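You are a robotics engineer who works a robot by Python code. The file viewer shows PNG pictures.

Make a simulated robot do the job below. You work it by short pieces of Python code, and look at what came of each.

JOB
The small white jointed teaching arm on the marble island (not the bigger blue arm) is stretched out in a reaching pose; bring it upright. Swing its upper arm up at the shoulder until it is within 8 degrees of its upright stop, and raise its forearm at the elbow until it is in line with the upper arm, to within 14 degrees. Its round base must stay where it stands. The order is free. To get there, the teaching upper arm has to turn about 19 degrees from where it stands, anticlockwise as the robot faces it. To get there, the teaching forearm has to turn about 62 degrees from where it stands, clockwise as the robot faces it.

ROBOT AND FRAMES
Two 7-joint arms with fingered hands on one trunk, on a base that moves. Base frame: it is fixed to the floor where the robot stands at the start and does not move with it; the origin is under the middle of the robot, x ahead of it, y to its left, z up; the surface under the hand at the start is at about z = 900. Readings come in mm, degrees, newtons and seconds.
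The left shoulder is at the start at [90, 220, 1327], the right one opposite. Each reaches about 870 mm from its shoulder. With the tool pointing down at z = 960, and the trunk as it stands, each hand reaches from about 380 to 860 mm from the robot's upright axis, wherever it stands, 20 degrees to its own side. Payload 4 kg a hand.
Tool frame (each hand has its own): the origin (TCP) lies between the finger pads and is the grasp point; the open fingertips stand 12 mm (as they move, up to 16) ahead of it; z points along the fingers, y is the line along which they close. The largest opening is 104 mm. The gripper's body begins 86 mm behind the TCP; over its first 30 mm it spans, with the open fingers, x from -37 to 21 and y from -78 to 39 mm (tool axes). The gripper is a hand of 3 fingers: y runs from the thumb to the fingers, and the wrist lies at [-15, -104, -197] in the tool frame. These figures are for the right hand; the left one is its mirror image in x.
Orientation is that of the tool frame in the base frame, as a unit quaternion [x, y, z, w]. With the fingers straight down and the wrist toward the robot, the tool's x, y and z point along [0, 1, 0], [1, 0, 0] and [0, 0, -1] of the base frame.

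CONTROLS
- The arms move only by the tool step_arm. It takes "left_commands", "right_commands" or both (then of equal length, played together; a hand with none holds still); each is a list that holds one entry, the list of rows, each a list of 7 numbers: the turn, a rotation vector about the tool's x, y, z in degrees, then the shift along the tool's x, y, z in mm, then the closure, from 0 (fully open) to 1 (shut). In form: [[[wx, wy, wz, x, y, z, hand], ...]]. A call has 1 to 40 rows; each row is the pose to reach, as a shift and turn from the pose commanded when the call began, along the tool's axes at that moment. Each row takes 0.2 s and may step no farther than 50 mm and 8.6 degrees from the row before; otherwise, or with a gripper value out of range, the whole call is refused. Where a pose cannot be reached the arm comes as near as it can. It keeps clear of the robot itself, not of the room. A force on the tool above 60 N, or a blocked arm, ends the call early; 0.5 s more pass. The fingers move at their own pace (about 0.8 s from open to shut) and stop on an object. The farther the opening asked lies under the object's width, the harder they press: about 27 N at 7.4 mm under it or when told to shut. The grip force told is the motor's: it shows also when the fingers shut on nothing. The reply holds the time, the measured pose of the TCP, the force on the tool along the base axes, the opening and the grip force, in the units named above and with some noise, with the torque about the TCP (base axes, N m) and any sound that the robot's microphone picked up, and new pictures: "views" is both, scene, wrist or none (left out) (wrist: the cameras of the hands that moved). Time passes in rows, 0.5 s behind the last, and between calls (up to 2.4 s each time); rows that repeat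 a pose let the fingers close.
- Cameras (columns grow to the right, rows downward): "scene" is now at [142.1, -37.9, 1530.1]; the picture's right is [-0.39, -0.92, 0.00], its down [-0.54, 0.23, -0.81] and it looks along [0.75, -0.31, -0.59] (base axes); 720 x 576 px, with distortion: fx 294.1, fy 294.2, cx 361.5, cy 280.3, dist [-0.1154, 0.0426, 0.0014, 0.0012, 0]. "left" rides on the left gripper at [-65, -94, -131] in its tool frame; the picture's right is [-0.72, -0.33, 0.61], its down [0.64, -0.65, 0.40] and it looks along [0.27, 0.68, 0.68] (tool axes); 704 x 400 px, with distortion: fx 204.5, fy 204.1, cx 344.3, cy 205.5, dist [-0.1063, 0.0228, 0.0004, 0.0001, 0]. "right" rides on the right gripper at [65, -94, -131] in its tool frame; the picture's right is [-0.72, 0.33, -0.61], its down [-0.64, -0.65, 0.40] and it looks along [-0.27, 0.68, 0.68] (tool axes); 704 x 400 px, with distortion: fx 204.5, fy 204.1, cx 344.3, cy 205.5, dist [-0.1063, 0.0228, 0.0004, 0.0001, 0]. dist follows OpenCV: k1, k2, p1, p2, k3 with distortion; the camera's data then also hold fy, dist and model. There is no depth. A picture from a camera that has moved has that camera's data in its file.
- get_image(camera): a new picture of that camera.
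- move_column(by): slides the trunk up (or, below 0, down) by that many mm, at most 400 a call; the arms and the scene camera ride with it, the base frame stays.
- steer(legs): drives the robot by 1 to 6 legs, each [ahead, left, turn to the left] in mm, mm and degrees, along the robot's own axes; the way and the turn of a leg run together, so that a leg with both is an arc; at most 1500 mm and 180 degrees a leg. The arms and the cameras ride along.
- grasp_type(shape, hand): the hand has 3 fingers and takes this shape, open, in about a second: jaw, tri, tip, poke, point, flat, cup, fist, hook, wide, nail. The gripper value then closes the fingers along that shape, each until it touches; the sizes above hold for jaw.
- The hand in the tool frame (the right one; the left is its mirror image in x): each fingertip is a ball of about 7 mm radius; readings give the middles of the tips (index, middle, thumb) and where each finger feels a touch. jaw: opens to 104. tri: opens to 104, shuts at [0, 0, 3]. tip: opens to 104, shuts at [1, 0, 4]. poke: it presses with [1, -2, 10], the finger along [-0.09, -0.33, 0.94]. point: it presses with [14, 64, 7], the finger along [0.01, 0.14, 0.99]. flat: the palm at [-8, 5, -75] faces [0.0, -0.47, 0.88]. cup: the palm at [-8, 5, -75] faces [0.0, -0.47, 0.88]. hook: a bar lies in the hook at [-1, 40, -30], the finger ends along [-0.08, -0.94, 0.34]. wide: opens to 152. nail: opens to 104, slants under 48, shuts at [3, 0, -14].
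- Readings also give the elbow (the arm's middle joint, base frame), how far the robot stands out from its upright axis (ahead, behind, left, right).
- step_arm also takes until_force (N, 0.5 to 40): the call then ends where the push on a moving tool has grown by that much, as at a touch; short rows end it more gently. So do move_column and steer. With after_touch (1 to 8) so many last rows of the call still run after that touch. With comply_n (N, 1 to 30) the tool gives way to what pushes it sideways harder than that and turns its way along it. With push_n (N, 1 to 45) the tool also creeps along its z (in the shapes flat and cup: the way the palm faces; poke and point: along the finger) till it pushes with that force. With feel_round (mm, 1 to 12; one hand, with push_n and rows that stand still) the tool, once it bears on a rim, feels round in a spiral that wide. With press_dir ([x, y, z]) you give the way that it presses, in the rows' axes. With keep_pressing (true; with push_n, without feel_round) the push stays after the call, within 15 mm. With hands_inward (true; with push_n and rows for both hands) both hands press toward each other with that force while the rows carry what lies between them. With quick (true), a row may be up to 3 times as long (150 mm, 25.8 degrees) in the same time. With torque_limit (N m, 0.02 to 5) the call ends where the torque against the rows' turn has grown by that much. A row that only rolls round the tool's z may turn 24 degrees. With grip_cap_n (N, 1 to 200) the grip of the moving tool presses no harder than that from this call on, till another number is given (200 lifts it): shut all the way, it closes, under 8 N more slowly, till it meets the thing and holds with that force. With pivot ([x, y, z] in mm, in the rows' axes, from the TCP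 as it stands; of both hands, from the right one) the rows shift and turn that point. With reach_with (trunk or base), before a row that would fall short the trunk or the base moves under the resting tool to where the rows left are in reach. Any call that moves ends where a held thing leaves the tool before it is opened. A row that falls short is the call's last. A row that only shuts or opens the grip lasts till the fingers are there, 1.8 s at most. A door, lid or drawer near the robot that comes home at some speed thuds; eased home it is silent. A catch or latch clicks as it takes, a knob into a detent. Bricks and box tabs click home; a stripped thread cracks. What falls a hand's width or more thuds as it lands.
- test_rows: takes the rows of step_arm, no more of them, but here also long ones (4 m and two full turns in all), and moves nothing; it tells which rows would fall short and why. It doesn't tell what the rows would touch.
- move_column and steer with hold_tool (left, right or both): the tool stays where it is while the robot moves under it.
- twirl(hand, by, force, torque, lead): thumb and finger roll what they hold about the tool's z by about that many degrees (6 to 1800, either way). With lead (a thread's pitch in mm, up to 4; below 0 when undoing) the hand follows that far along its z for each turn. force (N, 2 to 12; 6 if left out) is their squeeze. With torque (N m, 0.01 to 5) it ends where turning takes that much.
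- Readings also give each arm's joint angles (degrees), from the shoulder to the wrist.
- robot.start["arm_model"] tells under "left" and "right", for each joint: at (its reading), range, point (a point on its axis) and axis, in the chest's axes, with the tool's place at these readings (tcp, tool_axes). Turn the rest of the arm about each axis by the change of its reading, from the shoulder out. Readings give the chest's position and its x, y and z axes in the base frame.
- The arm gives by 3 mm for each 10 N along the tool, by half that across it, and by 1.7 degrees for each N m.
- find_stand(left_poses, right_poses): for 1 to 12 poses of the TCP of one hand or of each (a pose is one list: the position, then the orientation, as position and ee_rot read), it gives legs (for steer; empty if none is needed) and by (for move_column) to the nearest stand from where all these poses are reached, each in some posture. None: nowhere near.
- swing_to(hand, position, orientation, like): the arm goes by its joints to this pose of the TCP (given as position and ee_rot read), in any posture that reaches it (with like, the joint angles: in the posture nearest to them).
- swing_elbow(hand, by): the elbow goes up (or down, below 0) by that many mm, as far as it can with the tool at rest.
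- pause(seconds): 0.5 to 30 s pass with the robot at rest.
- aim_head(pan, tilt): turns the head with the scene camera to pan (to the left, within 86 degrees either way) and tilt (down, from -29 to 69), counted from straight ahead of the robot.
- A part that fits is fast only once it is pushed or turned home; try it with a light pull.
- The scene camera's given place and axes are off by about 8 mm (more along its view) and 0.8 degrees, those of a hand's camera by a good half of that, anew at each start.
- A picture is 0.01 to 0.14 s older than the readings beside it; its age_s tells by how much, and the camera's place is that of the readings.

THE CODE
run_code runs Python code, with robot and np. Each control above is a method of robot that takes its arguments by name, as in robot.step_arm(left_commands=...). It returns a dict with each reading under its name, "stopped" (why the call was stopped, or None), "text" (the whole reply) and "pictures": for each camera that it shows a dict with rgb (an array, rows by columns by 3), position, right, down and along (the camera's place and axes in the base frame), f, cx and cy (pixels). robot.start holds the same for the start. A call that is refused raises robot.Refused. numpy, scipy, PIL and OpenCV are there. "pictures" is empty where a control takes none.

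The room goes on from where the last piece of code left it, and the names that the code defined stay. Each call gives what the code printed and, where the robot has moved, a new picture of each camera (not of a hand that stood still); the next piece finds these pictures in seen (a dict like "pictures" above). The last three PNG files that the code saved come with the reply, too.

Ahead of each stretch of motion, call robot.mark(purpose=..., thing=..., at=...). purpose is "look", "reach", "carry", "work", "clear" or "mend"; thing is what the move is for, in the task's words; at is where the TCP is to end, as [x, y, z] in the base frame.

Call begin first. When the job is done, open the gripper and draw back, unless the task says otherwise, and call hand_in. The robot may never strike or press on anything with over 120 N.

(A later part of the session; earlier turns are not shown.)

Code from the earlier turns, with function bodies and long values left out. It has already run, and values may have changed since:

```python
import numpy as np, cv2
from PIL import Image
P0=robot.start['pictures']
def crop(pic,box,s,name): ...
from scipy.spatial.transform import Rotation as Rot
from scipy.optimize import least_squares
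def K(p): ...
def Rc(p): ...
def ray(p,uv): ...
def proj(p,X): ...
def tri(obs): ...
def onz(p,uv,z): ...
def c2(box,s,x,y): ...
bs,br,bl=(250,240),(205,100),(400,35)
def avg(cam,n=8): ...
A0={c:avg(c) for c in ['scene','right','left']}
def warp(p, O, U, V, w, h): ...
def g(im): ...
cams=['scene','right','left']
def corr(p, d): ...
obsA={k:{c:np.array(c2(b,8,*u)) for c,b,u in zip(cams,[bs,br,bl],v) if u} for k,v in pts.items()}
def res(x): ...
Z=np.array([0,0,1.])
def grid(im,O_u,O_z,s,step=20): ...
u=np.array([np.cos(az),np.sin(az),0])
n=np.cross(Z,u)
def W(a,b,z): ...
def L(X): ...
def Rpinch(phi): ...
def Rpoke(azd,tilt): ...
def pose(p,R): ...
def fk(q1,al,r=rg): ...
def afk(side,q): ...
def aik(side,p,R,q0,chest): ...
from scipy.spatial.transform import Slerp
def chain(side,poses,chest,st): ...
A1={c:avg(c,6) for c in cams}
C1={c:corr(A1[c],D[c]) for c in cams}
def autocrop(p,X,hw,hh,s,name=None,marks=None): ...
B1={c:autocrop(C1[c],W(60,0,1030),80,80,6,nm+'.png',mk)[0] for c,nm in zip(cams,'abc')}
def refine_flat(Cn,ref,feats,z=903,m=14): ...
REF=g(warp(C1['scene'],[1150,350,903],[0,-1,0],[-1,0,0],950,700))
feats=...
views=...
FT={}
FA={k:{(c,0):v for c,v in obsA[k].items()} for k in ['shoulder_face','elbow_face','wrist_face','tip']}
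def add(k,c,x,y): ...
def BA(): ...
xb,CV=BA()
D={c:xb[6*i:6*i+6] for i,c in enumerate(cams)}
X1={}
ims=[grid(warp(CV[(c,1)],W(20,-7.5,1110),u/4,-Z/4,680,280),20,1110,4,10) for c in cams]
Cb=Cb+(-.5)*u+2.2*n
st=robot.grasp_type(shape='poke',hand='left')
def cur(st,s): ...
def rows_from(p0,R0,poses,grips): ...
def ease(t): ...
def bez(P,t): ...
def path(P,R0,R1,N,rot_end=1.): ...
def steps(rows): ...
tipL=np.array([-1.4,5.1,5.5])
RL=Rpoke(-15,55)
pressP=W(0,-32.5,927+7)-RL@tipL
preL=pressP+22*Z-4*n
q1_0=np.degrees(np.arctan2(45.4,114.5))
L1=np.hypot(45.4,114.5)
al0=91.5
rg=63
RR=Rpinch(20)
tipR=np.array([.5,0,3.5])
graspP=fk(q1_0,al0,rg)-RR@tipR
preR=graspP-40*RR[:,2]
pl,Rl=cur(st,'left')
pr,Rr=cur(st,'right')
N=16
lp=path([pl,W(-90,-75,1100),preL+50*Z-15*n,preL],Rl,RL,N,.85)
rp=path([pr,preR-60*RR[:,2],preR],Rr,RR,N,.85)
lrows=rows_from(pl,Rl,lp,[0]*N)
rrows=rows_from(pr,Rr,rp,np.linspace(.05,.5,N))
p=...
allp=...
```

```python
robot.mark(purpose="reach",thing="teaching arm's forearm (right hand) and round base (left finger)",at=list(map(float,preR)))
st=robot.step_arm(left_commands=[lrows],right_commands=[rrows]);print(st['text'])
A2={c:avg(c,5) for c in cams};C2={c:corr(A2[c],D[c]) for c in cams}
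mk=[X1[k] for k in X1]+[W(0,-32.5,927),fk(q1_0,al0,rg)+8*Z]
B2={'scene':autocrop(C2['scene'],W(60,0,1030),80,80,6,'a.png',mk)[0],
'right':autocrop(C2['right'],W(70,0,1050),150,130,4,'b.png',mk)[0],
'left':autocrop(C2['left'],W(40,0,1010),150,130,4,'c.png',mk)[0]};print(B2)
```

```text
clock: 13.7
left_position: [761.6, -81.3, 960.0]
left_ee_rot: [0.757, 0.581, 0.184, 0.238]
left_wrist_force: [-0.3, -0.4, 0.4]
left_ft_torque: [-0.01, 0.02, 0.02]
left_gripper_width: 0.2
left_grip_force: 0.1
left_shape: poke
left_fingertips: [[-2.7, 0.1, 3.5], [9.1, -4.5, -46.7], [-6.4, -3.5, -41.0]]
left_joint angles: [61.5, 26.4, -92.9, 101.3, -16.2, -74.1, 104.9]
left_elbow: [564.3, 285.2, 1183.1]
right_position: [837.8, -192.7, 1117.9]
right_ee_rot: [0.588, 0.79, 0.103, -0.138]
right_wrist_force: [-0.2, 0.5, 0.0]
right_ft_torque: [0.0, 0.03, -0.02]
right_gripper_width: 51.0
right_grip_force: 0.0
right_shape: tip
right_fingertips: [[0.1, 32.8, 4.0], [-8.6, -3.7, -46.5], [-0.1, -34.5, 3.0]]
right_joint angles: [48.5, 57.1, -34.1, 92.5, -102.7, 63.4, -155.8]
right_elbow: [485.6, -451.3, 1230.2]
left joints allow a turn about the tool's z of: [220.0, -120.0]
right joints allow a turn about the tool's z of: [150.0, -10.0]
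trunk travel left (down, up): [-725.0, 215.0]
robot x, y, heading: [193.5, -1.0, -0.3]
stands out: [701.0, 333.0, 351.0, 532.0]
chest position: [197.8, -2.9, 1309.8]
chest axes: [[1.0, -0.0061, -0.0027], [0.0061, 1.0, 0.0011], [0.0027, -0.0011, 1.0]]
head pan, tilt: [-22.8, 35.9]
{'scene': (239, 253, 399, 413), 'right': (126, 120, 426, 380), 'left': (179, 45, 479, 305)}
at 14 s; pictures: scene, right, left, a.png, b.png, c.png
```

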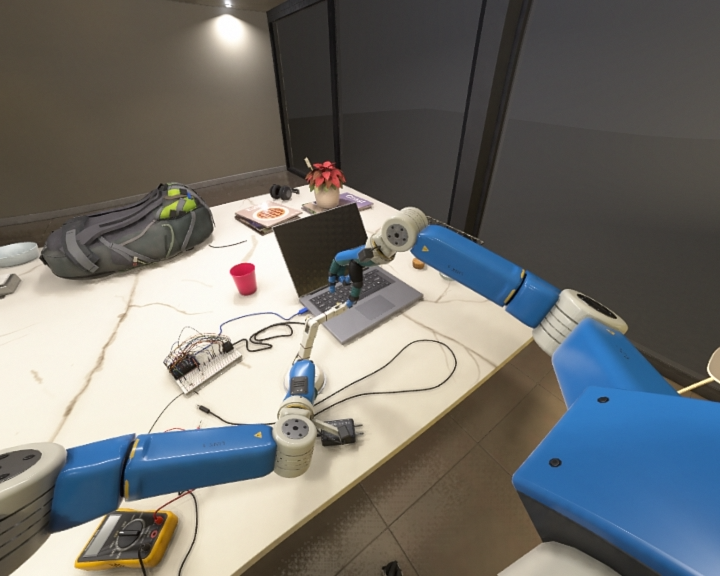

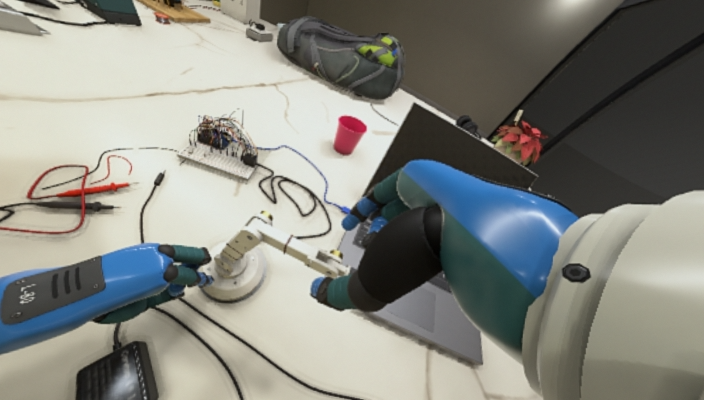

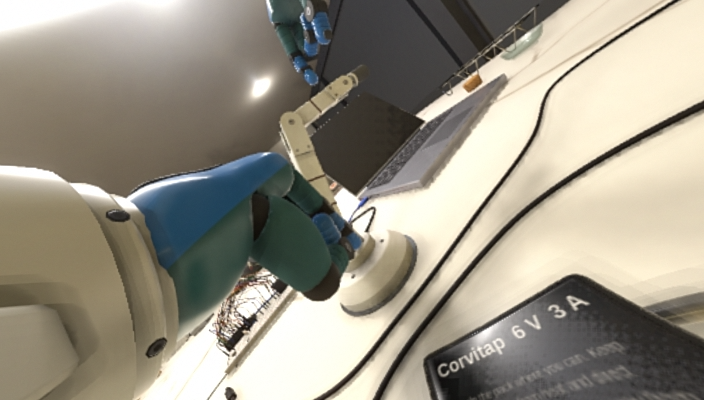

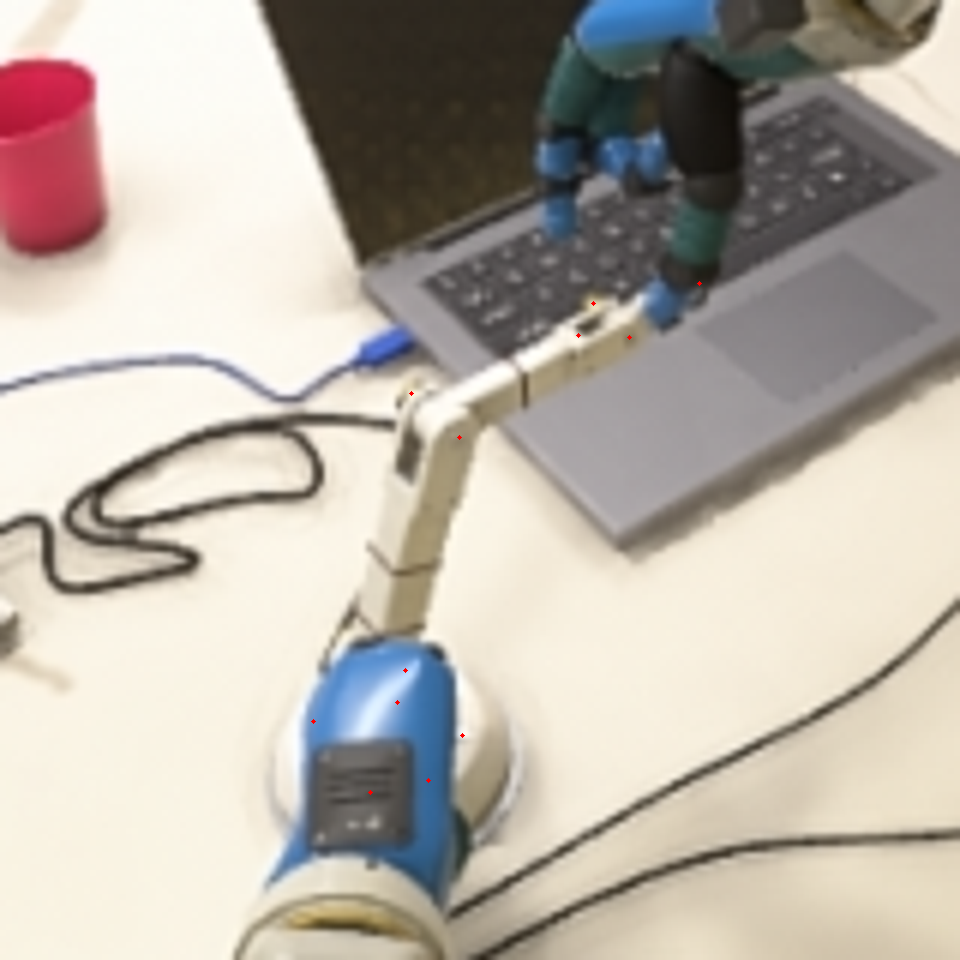

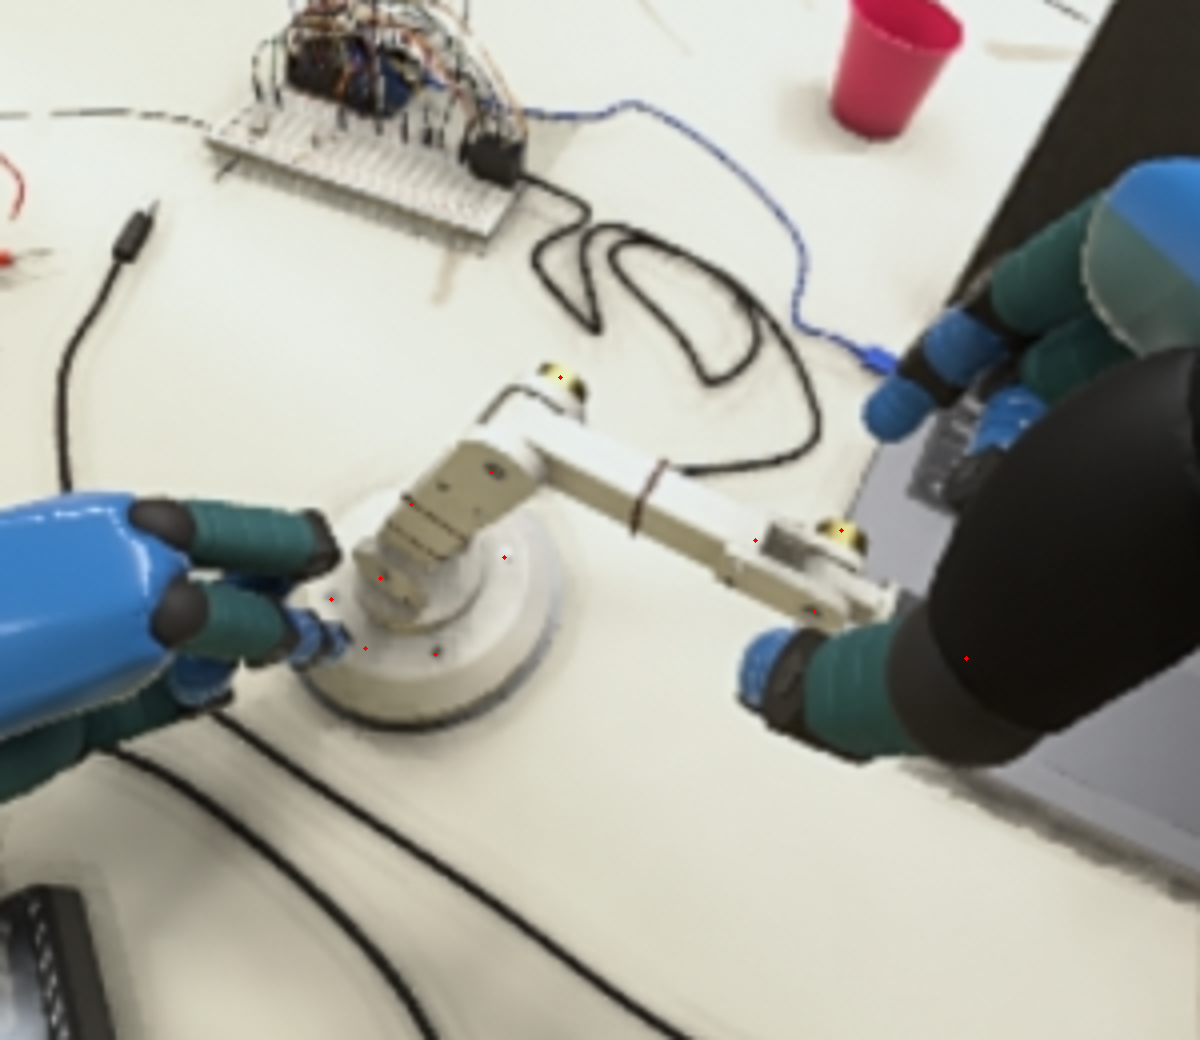

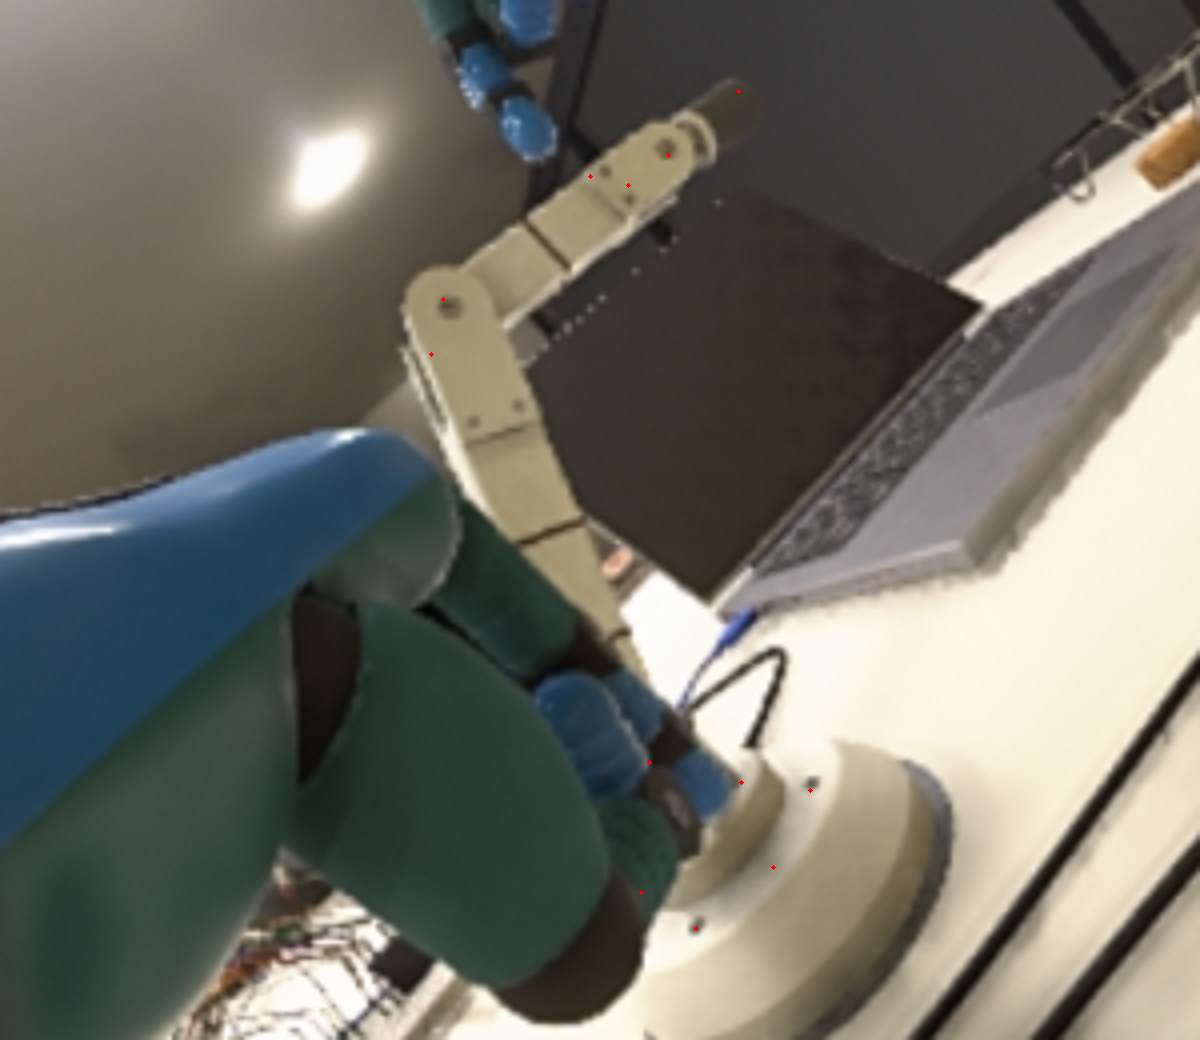

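```python
st2=robot.get_image(camera='left');print(st2['text'][:900])
for c in ['right','left']: views[(c,2)]=A2[c]
def add2(k,c,x,y): FA.setdefault(k,{})[(c,2)]=c2(B2[c],4,x,y)
add2('elbow_face','right',494,470);add2('elbow_face','left',450,306)
add2('wrist_face','right',812,610);add2('wrist_face','left',667,149)
add2('sR','right',436,651);add2('sR','left',811,782);add2('sF','left',697,925);add2('sB','right',509,556)
add2('potE','right',562,379);add2('potW','right',842,533);add2('shoulder_face','right',384,578)
add2('tipc','left',745,92)
add2('upScrewL','right',443,486);add2('upScrewL','left',473,421)
add2('foreScrewLow','right',730,579);add2('foreScrewLow','left',630,198)
for i,uv in refine_flat(C2['right'],REF,feats).items():
    if i in (0,1,8,10,13): FT[i][('right',2)]=uv
xb,CV=BA();D={c:xb[6*i:6*i+6] for i,c in enumerate(cams)}
X2={}
for k,o in FA.items():
    X,r=tri([(CV[c],np.array(u_)) for c,u_ in o.items()]);X2[k]=X;print(k,X.round(1),L(X).round(1),np.abs(r).max())
im=grid(warp(CV[('left',2)],W(-50,-9,1130),u/4,-Z/4,960,920),-50,1130,4,10);Image.fromarray(im).save('a.png')
im=warp(CV[('right',2)],W(20,35,1083),u/5,-n/5,850,350);cv2.line(im,(0,175),(850,175),(255,0,0))
for a in range(20,190,10): cv2.putText(im,str(a),((a-20)*5-8,12),0,.35,(255,0,0));cv2.line(im,((a-20)*5,14),((a-20)*5,20),(255,0,0))
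Image.fromarray(im).save('b.png')
```

```text
taken
[-4.1000e-01  5.7000e-01 -0.0000e+00  8.0000e-02 -8.1000e-01 -5.6400e+00
  7.0000e-02 -0.0000e+00 -3.2000e-01  7.1000e-01 -5.4000e-01  2.3800e+00
  1.8000e-01 -2.6000e-01  1.0000e-01  2.8000e-01  9.7000e-01 -1.2700e+00
  9.0207e+02] 39.127963484950115
[[-0.01  0.02  0.04 -0.03 -0.08 -0.3 ]
 [-0.01  0.    0.02 -0.    0.06  0.34]
 [-0.02  0.01  0.   -0.48 -0.    0.01]
 [-0.01 -0.   -0.04  0.04  0.03  0.2 ]
 [-0.03  0.03 -0.07  0.28 -0.03 -0.06]
 [ 0.02 -0.07  0.01  0.71 -0.09  0.05]
 [ 0.05 -0.04 -0.   -0.13 -0.14 -0.12]
 [ 0.03  0.02  0.   -0.09  0.28 -0.14]]
shoulder_face [788.7 -80.  961.1] [ 2.000e-01 -1.650e+01  9.611e+02] 0.7
elbow_face [ 806.1 -122.3 1075.2] [  45.7  -11.8 1075.2] 1.1
wrist_face [ 836.2 -200.3 1073.6] [ 129.    -5.1 1073.6] 0.6
sR [ 789.3 -103.1  927.4] [ 22.5 -22.5 927.4] 1.0
sF [775.5 -60.9 928. ] [-21.8 -23.8 928. ] 0.7
sL [819.7 -46.8 926.8] [-22.8  22.6 926.8] 0.1
sB [833.9 -89.  922.7] [ 21.7  24.3 922.7] 0.5
potE [ 835.2 -111.9 1076.1] [  44.    19.  1076.1] 0.3
potW [ 856.  -192.7 1078.2] [ 127.4   16.  1078.2] 0.7
tipc [ 853.5 -237.5 1075.8] [1.6960e+02 9.0000e-01 1.0758e+03] 0.4
upScrewL [ 801.8 -105.9 1049.7] [  28.8  -11.3 1049.7] 0.1
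foreScrewLow [ 829.6 -180.2 1069.3] [ 107.9   -5.8 1069.3] 0.2
at 14 s; pictures: a.png, b.png
```

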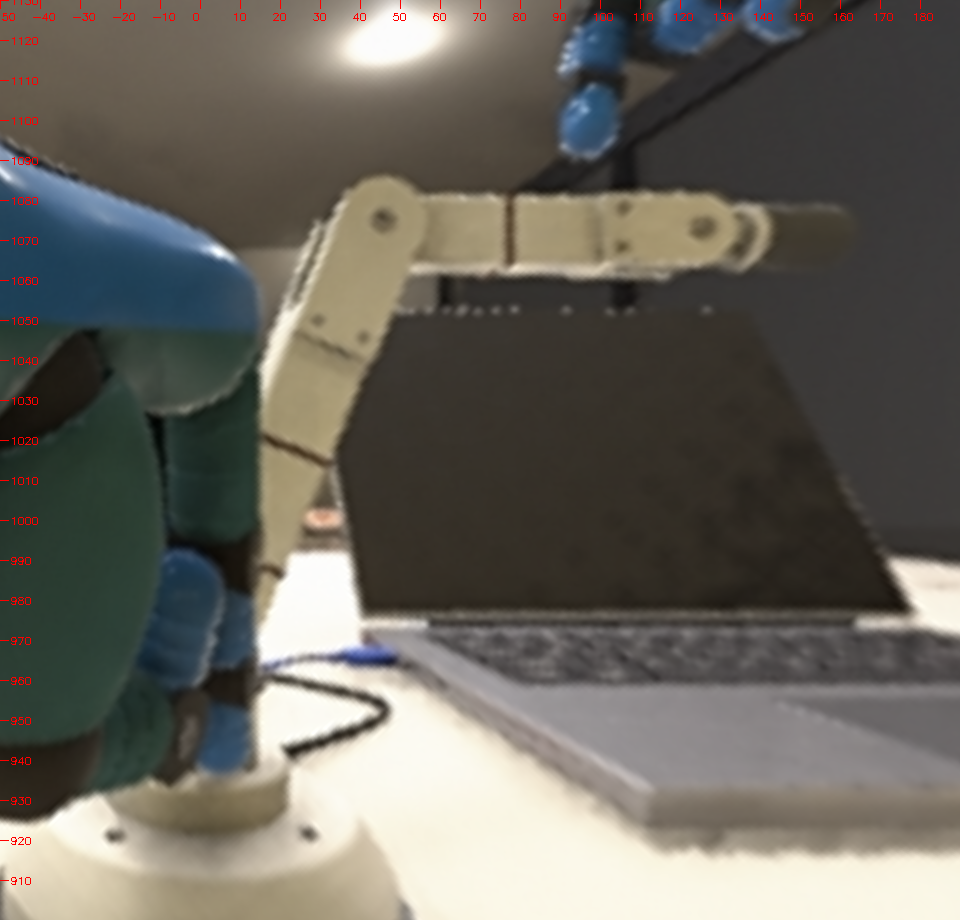

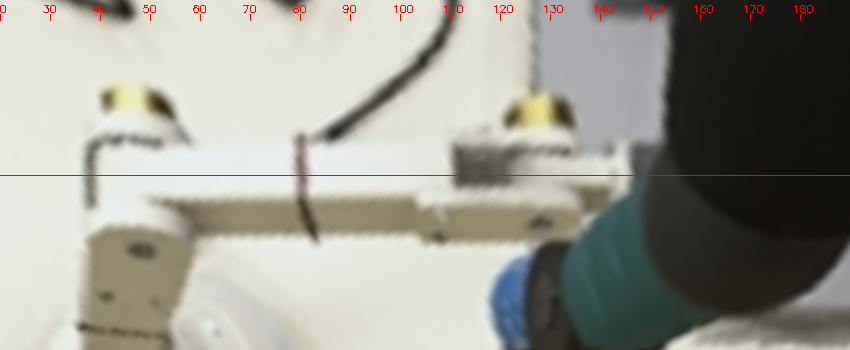

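```python
def hand_from_cam(side,p):
    p0,R0=cur(robot.start,side);c=P0[side]
    off=R0.T@(c['position']-p0);Rr_=R0.T@Rc(c).T
    R=Rc(p).T@np.linalg.inv(Rr_);R=Rot.from_matrix(R).as_matrix();return p['position']-R@off,R
for s_,tp,TR in [('left',preL,RL),('right',preR,RR)]:
    p,R=hand_from_cam(s_,A2[s_]);print(s_,p.round(1),(p-tp).round(1),np.degrees(Rot.from_matrix(R@TR.T).as_rotvec()).round(2))
    p,R=cur(st,s_);print(s_,p.round(1),(p-tp).round(1),np.degrees(Rot.from_matrix(R@TR.T).as_rotvec()).round(2))
print(st2.keys())
```

```text
left [761.9 -80.2 960.9] [-0.9  2.   3.3] [-0.13  0.06  0.05]
left [761.6 -81.3 960. ] [-1.2  0.9  2.4] [ 0.11 -0.03  0.05]
right [ 839.2 -193.6 1117.8] [-0.4  0.1  2.3] [-0.29  0.09  0.15]
right [ 837.8 -192.7 1117.9] [-1.8  1.   2.3] [-0.15 -0.07  0.17]
dict_keys(['stopped', 'text', 'taken', 'pictures'])
at 14 s; pictures: none, as the robot has not moved
```

```python
zs=961.5;L1=np.hypot(45.5,113.7);q1_0=np.degrees(np.arctan2(45.5,113.7));al0=91.0;rg=62.5
tipL=np.array([-2.7,.1,3.5]);tipR=np.array([.5,-.6,4.])
pressP=W(0,-32.5,927.3+7)-RL@tipL
graspP=fk(q1_0,al0,rg)+1.0*n-RR@tipR
pl,Rl=cur(st,'left');pr,Rr=cur(st,'right');N=6
lp=path([pl,pressP+10*Z,pressP+3*Z],Rl,RL,N);rp=path([pr,graspP],Rr,RR,N)
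robot.mark(purpose="reach",thing="teaching arm's forearm (right hand) and round base (left finger)",at=list(map(float,graspP)))
st=robot.step_arm(left_commands=[rows_from(pl,Rl,lp,[0]*N)],right_commands=[rows_from(pr,Rr,rp,[.5]*N)],until_force=5)
def brief(st):
    print('t',st['clock'],'stopped:',st['stopped'])
    for s_ in ['left','right']:
        p,R=cur(st,s_);F=np.array(st[s_+'_wrist_force']);T=np.array(st[s_+'_ft_torque'])
        print(s_,'tcpL',L(p).round(1),'tips',[L(p+R@np.array(t[:3])).round(1).tolist() for t in st[s_+'_fingertips']],'F(u,n,z)',np.round([F@u,F@n,F[2]],1),'T',np.round([T@u,T@n,T[2]],2),'w',st[s_+'_gripper_width'],st[s_+'_grip_force'])
    for l in st['text'].split('\n'):
        if any(w in l for w in ['touch','sound','heard','mean','push','press','short','feel']): print('  ',l)
brief(st)
if not st['stopped']:
    robot.mark(purpose="work",thing="hold the teaching arm's round base down",at=list(map(float,pressP)))
    pl,Rl=cur(st,'left')
    st=robot.step_arm(left_commands=[[[0,0,0,0,0,0,0]]*6],push_n=12,press_dir=list(map(float,Rl.T@(-Z))),keep_pressing=True)
    brief(st);print(st['text'])
def side(name='a.png',k=3,npl=-9):
    p=corr(avg('left',k),D['left'])
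    im=grid(warp(p,W(-70,npl,1230),u/3,-Z/3,780,1000),-70,1230,3,20);Image.fromarray(im).save(name);return p
pL=side();pR=corr(avg('right',3),D['right']);autocrop(pR,W(70,0,1050),150,130,4,'b.png',[X2[k] for k in X2]);
```

```text
t 16.1 stopped: None
left tcpL [ -1.8 -31.7 939.6] tips [[1.6, -31.3, 936.8], [-25.4, -53.0, 975.3], [-10.0, -57.5, 971.2]] F(u,n,z) [-0.2 -0.3  1.1] T [ 0.   -0.03  0.02] w 0.2 0.1
right tcpL [ 111.9    1.8 1077.1] tips [[110.8, 34.6, 1073.4], [135.7, -2.1, 1118.0], [110.7, -32.7, 1074.3]] F(u,n,z) [-0.1 -0.2  0. ] T [0.02 0.01 0.04] w 51.0 0.1
   left_touch: [-, [12.3, 31.5, -22.0], -]
t 17.5 stopped: None
left tcpL [ -1.  -34.3 934.6] tips [[2.4, -33.5, 932.0], [-24.3, -55.7, 971.1], [-9.6, -60.4, 965.9]] F(u,n,z) [-0.4 -1.7 10.3] T [ 0.05 -0.05 -0.01] w 0.2 0.1
right tcpL [1.101e+02 5.000e-01 1.080e+03] tips [[108.9, 33.3, 1076.3], [133.8, -3.5, 1120.9], [108.9, -34.0, 1077.1]] F(u,n,z) [-0.1 -0.3 -0.7] T [-0.    0.03  0.01] w 51.0 0.1
   left_mean force: [-2.26, 0.01, 6.48]
   left_still pressing with: 12
   left_touch: [[-1.7, -1.0, 6.9], [15.7, 37.2, -24.7], -]
   right_mean force: [0.14, -0.07, -0.08]
clock: 17.5
left_position: [771.3, -83.9, 934.6]
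left_ee_rot: [0.756, 0.579, 0.185, 0.243]
left_wrist_force: [-1.7, -0.1, 10.3]
left_mean force: [-2.26, 0.01, 6.48]
left_still pressing with: 12
left_ft_torque: [-0.03, -0.06, -0.01]
left_gripper_width: 0.2
left_grip_force: 0.1
left_shape: poke
left_fingertips: [[-2.5, 0.5, 3.5], [8.6, -3.5, -47.4], [-6.4, -3.5, -41.0]]
left_touch: [[-1.7, -1.0, 6.9], [15.7, 37.2, -24.7], -]
left_joint angles: [59.1, 24.2, -93.3, 95.1, -19.6, -70.6, 106.8]
left_elbow: [561.1, 279.4, 1166.2]
right_position: [836.2, -180.5, 1080.0]
right_ee_rot: [0.593, 0.787, 0.103, -0.136]
right_wrist_force: [-0.3, 0.0, -0.7]
right_mean force: [0.14, -0.07, -0.08]
right_ft_torque: [0.03, 0.01, 0.01]
right_gripper_width: 51.0
right_grip_force: 0.1
right_shape: tip
right_fingertips: [[0.1, 32.8, 4.0], [-8.6, -3.7, -46.5], [-0.1, -34.5, 3.0]]
right_joint angles: [46.2, 54.7, -36.5, 91.9, -106.4, 59.6, -154.8]
right_elbow: [484.6, -447.0, 1211.3]
left joints allow a turn about the tool's z of: [230.0, -120.0]
trunk travel left (down, up): [-725.0, 215.0]
robot x, y, heading: [193.5, -1.1, -0.3]
stands out: [699.0, 334.0, 347.0, 525.0]
chest position: [194.5, -2.2, 1309.8]
chest axes: [[1.0, -0.0061, -0.0007], [0.0061, 1.0, 0.0009], [0.0007, -0.0009, 1.0]]
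head pan, tilt: [-22.8, 35.9]
at 18 s; pictures: scene, right, left, a.png, b.png
```

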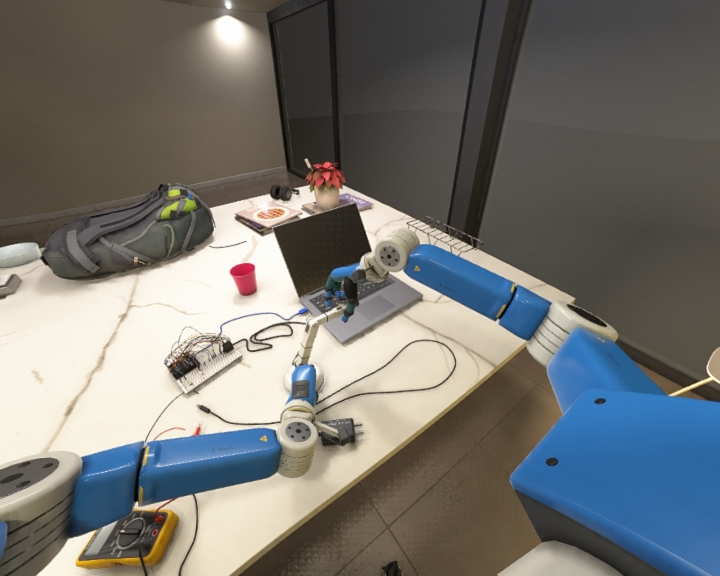

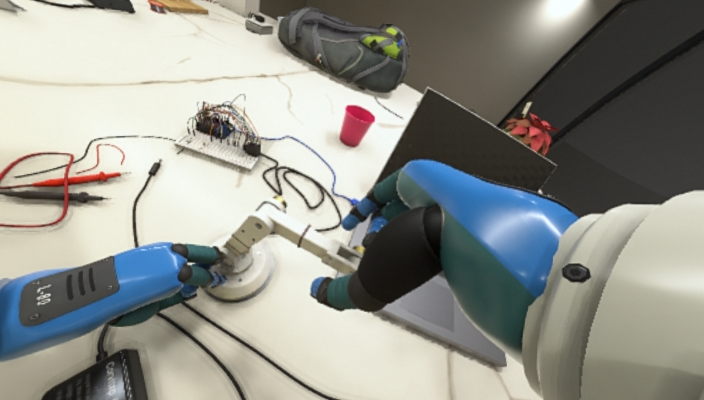

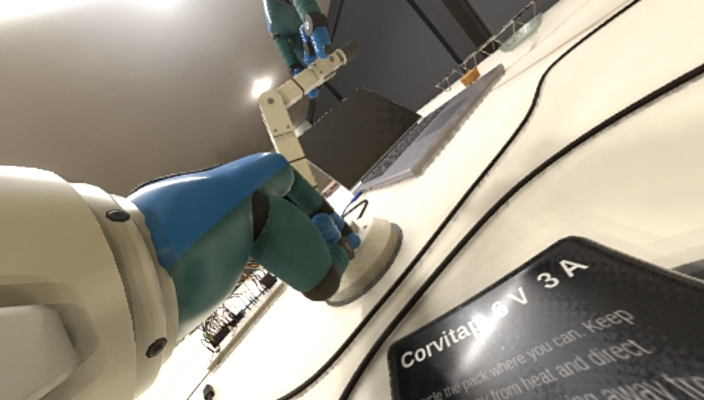

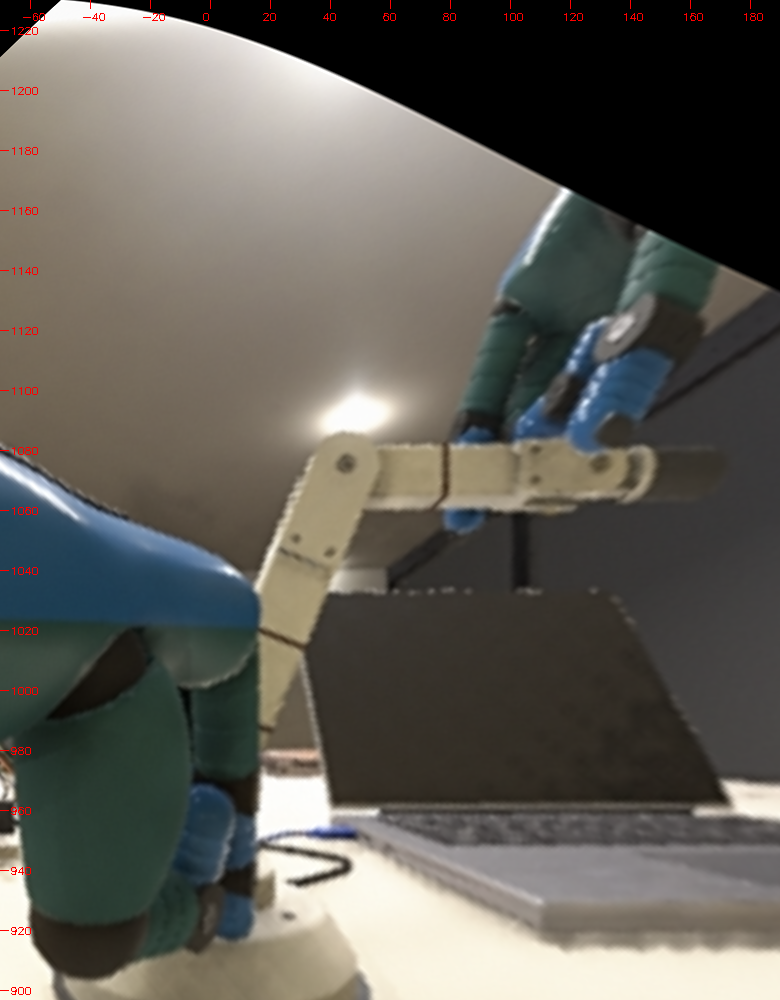

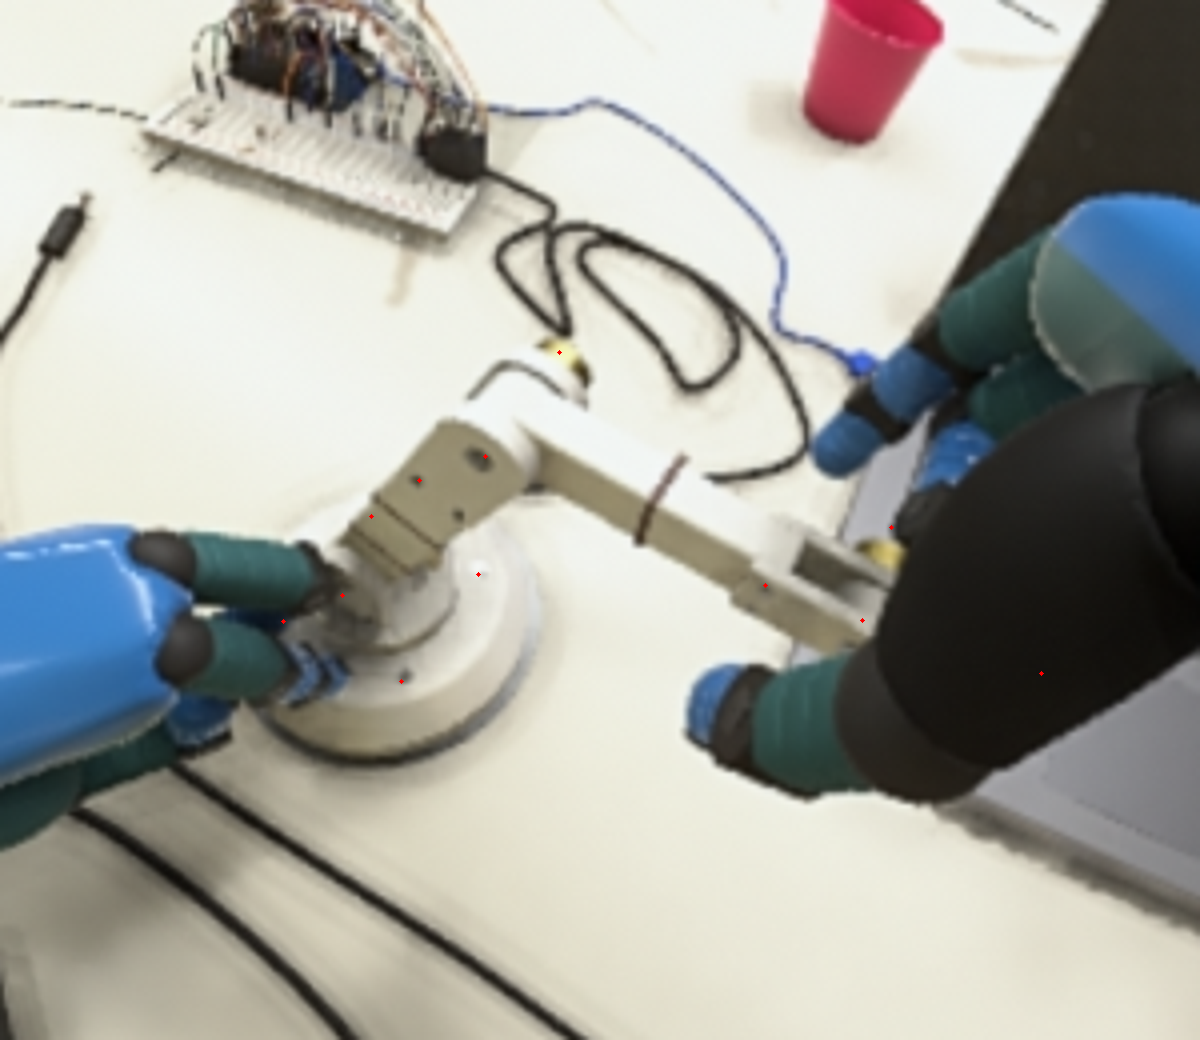

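```python
pl,Rl=cur(st,'left')
print(L(pl+Rl@np.array([15.7,37.2,-24.7])),L(pl+Rl@np.array([-1.7,-1,6.9])))
print(L(W(-1.8,-31.7,939.6)+Rl@np.array([12.3,31.5,-22])))
bR=autocrop(pR,W(70,0,1050),150,130,4)[0]
def onn(p,uv,npl):
    o,d=ray(p,uv);return o+d*((npl-(o-Cb)@n)/(d@n))
def sidepx(x,y,npl=-9): return proj(pL,W(-70+x/3,npl,1230-y/3))[0]
for nm,a,b in [('elbow',(481,459),(346,463)),('upScrewL',(417,480),(296,539)),('upScrewR',(459,515),(330,552)),('sR',(405,676),(289,916))]:
    X,r=tri([(pR,np.array(c2(bR,4,*a))),(pL,sidepx(*b))]);print(nm,L(X).round(1),r)
im=warp(pR,W(20,35,1083),u/5,-n/5,850,350);cv2.line(im,(0,175),(850,175),(255,0,0))
for a in range(20,190,10): cv2.putText(im,str(a),((a-20)*5-8,12),0,.35,(255,0,0));cv2.line(im,((a-20)*5,14),((a-20)*5,20),(255,0,0))
Image.fromarray(im).save('b.png')
autocrop(pR,W(0,-20,960),50,45,10,'a.png',[pl+Rl@np.array([15.7,37.2,-24.7])]);
```

```text
[ -6.0676825  -12.49766435 976.30234668] [  2.15613313 -32.47498769 928.40834487]
[ -5.59506606 -14.29447221 975.79647878]
elbow [  44.6  -12.  1074.1] [array([-0.4, -0.4]), array([ 0.5, -0.2])]
upScrewL [  28.2  -11.4 1049.4] [array([-0.2, -0.2]), array([ 0.2, -0.1])]
upScrewR [  39.3  -12.  1044.9] [array([-0.3, -0.3]), array([ 0.4, -0.2])]
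sR [ 23.  -20.7 928.4] [array([0., 0.]), array([-0.,  0.])]
at 18 s; pictures: b.png, a.png
```

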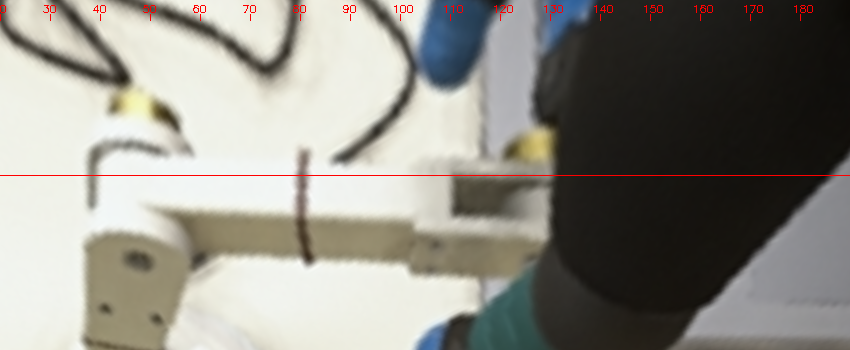

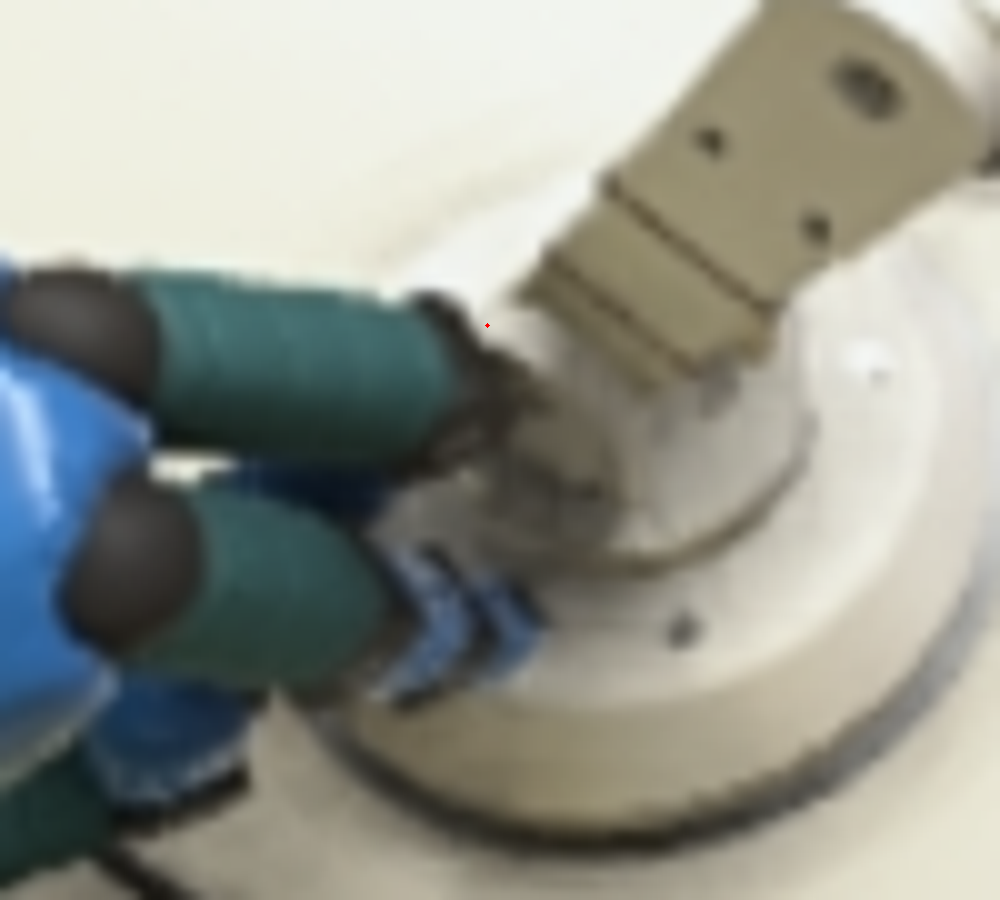

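```python
u0,n0=u.copy(),n.copy()
az=np.radians(-75.5);u=np.array([np.cos(az),np.sin(az),0]);n=np.cross(Z,u)
RR=Rpinch(20);al0=91.3
graspP=fk(q1_0,al0,rg)-RR@tipR
pr,Rr=cur(st,'right');N=6
rp=path([pr,graspP],Rr,RR,3)+[(graspP,RR)]*4
robot.mark(purpose="reach",thing="teaching arm's forearm",at=list(map(float,graspP)))
st=robot.step_arm(right_commands=[rows_from(pr,Rr,rp,[.58,.66,.73,.8,.9,1,1])],grip_cap_n=10)
brief(st)
def rview(name='b.png',X=None):
    p=corr(avg('right',3),D['right']);autocrop(p,X if X is not None else W(70,0,1050),150,130,4,name);return p
pL=side();pR=rview()
```

```text
t 20.8 stopped: None
left tcpL [ 8.000e-01 -3.410e+01  9.348e+02] tips [[4.2, -33.2, 932.2], [-22.0, -56.3, 970.7], [-6.8, -60.4, 966.1]] F(u,n,z) [ 0.3 -2.4 12.1] T [ 0.2  -0.03  0.  ] w 0.2 0.0
right tcpL [ 110.2    2.3 1077. ] tips [[108.4, 15.3, 1073.5], [138.9, -0.3, 1129.4], [109.1, -12.3, 1075.3]] F(u,n,z) [-0.6 -0.5 -0.5] T [-0.02 -0.    0.  ] w 18.2 10.5
   left_mean force: [-1.96, 0.14, 12.56]
   left_still pressing with: 12
   left_touch: [[-1.3, -1.6, 7.3], [15.5, 36.7, -25.0], -]
   right_mean force: [-0.08, 0.12, -0.06]
   right_touch: [[1.2, 8.8, 1.6], -, [1.4, -9.0, 1.6]]
at 21 s; pictures: scene, right, a.png, b.png
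```

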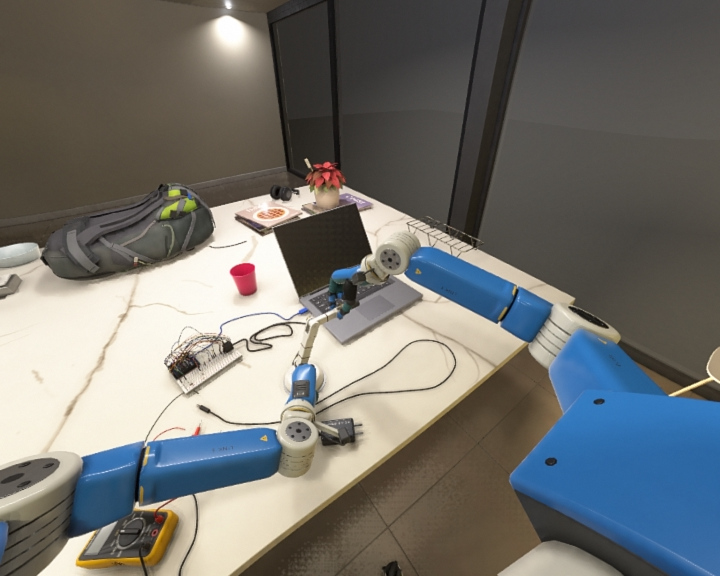

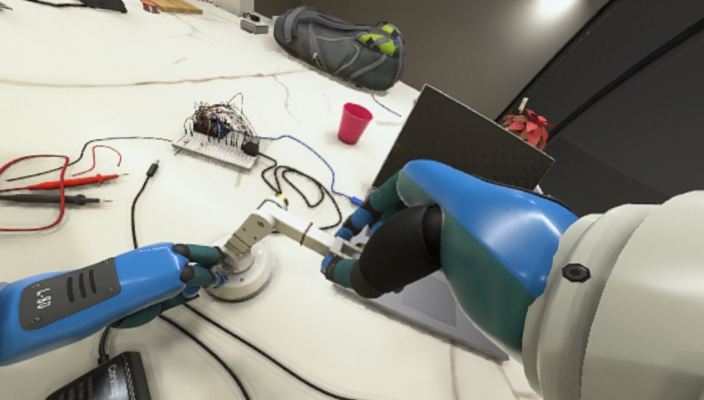

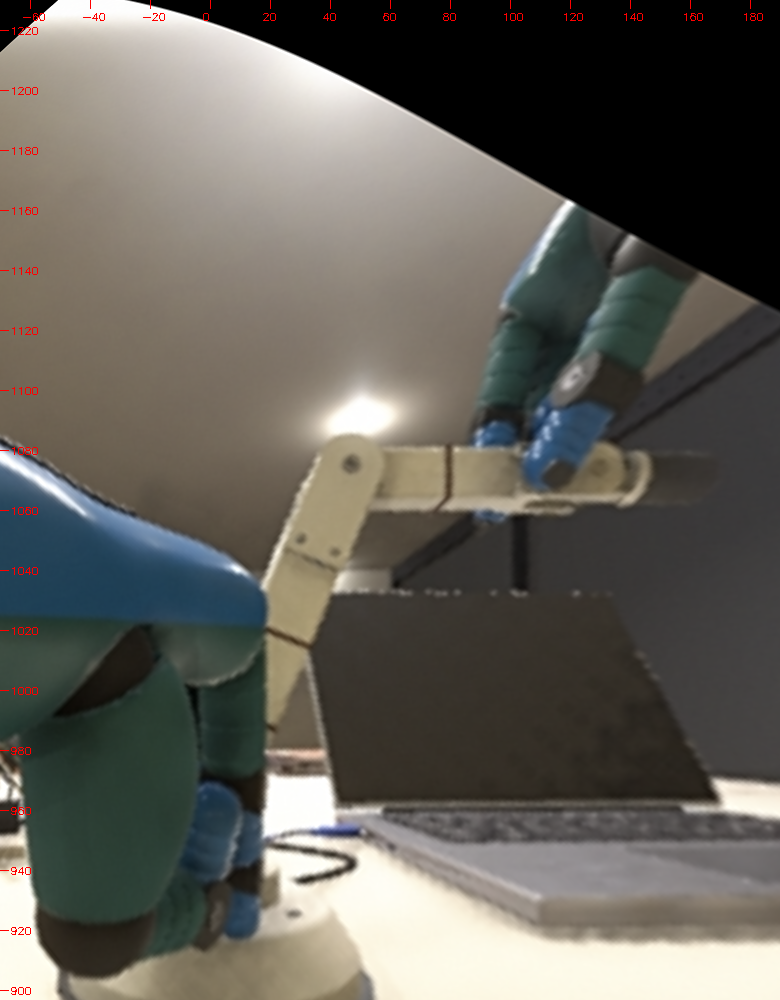

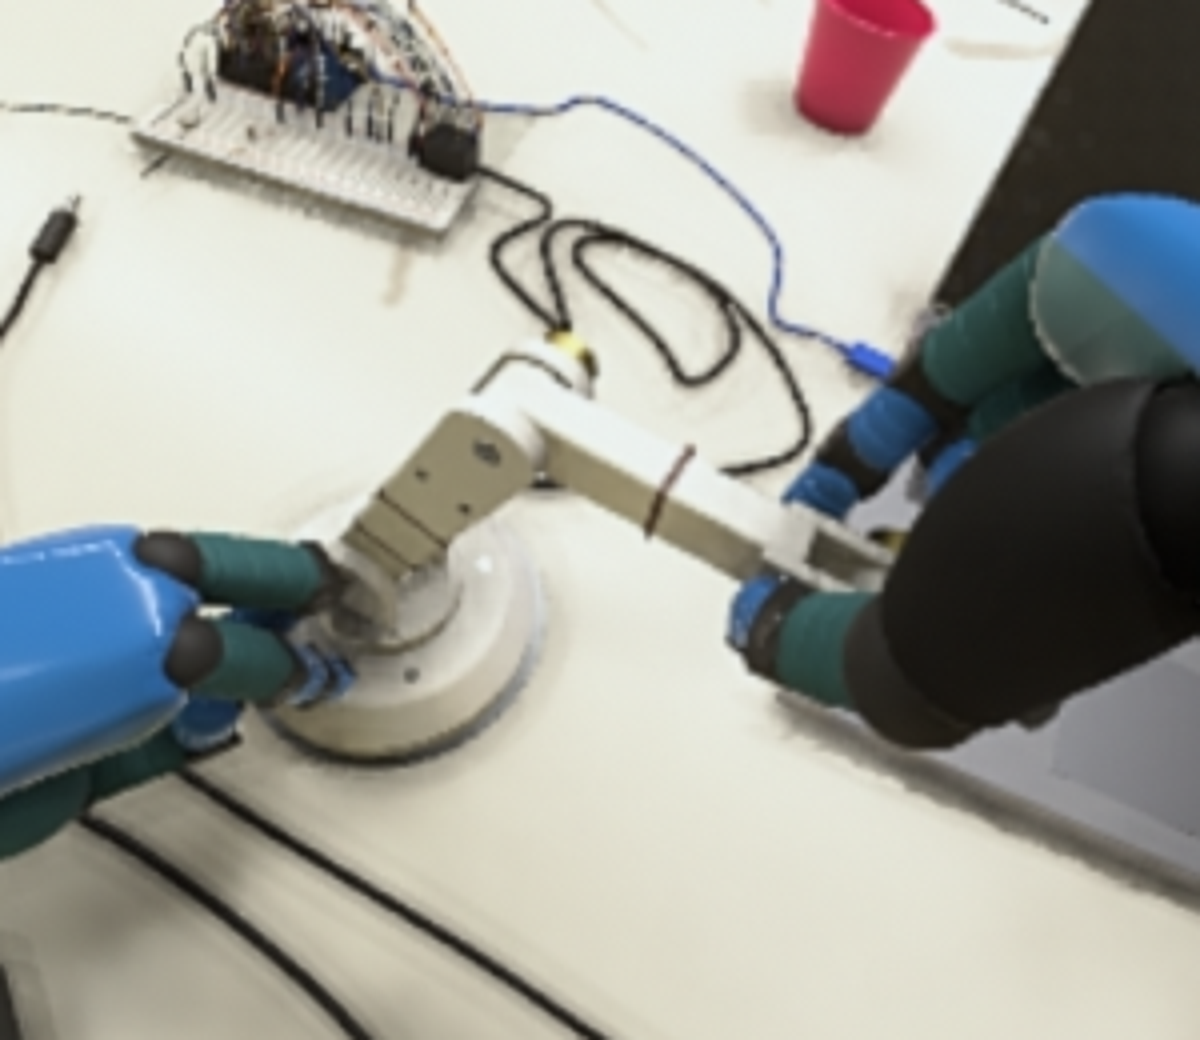

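```python
cR=np.array([1.3,-.1,1.6])
pr,Rr=cur(st,'right');c0=L(pr+Rr@cR);print(c0)
rg=float(np.hypot(c0[0]-45.5,c0[2]-1075.2));al0=float(np.degrees(np.arctan2(c0[0]-45.5,c0[2]-1075.2)));print(rg,al0)
def phi(al): return 20-(al0-al)*75/al0
def hp(q,al,dr=0):
    R=Rpinch(phi(al));c=fk(q,al,rg+dr);c=c+n*(.5+1.3*L(c)[0]/108);return c-R@cR,R
N=12
seg=[hp(q1_0+(7-q1_0)*t,al0+(58-al0)*t) for t in np.arange(1,N+1)/N]
rows=rows_from(pr,Rr,seg,[1]*N);print(steps(rows))
robot.mark(purpose="work",thing="teaching arm: raise the forearm and swing the upper arm up",at=list(map(float,seg[-1][0])))
st=robot.step_arm(right_commands=[rows],until_force=7)
brief(st);print(L(seg[-1][0]))
pL=side();pR=rview(X=W(30,0,1080))
```

```text
[ 108.42394006    2.20220746 1075.94466698]
62.928346245360395 89.32197056952472
(np.float64(5.0), np.float64(2.4))
t 23.8 stopped: None
left tcpL [ -0.  -33.2 934.2] tips [[2.5, -32.6, 931.1], [-23.0, -55.7, 969.8], [-7.7, -59.8, 965.3]] F(u,n,z) [ 0.2 -0.4 13.2] T [ 0.2  -0.09  0.05] w 0.2 0.0
right tcpL [  69.9    2.2 1115.8] tips [[70.9, 14.6, 1113.4], [72.8, -0.7, 1175.5], [69.4, -12.4, 1113.7]] F(u,n,z) [-0.4 -0.6 -1. ] T [-0.09  0.   -0.02] w 18.7 10.3
   left_still pressing with: 12
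   left_touch: [[-1.7, -2.2, 6.8], [14.8, 38.4, -24.9], -]
   right_touch: [[0.6, 8.4, 2.0], -, [0.7, -9.5, 2.3]]
[  69.40770574    1.4220228  1118.13316407]
at 24 s; pictures: scene, right, a.png, b.png
```

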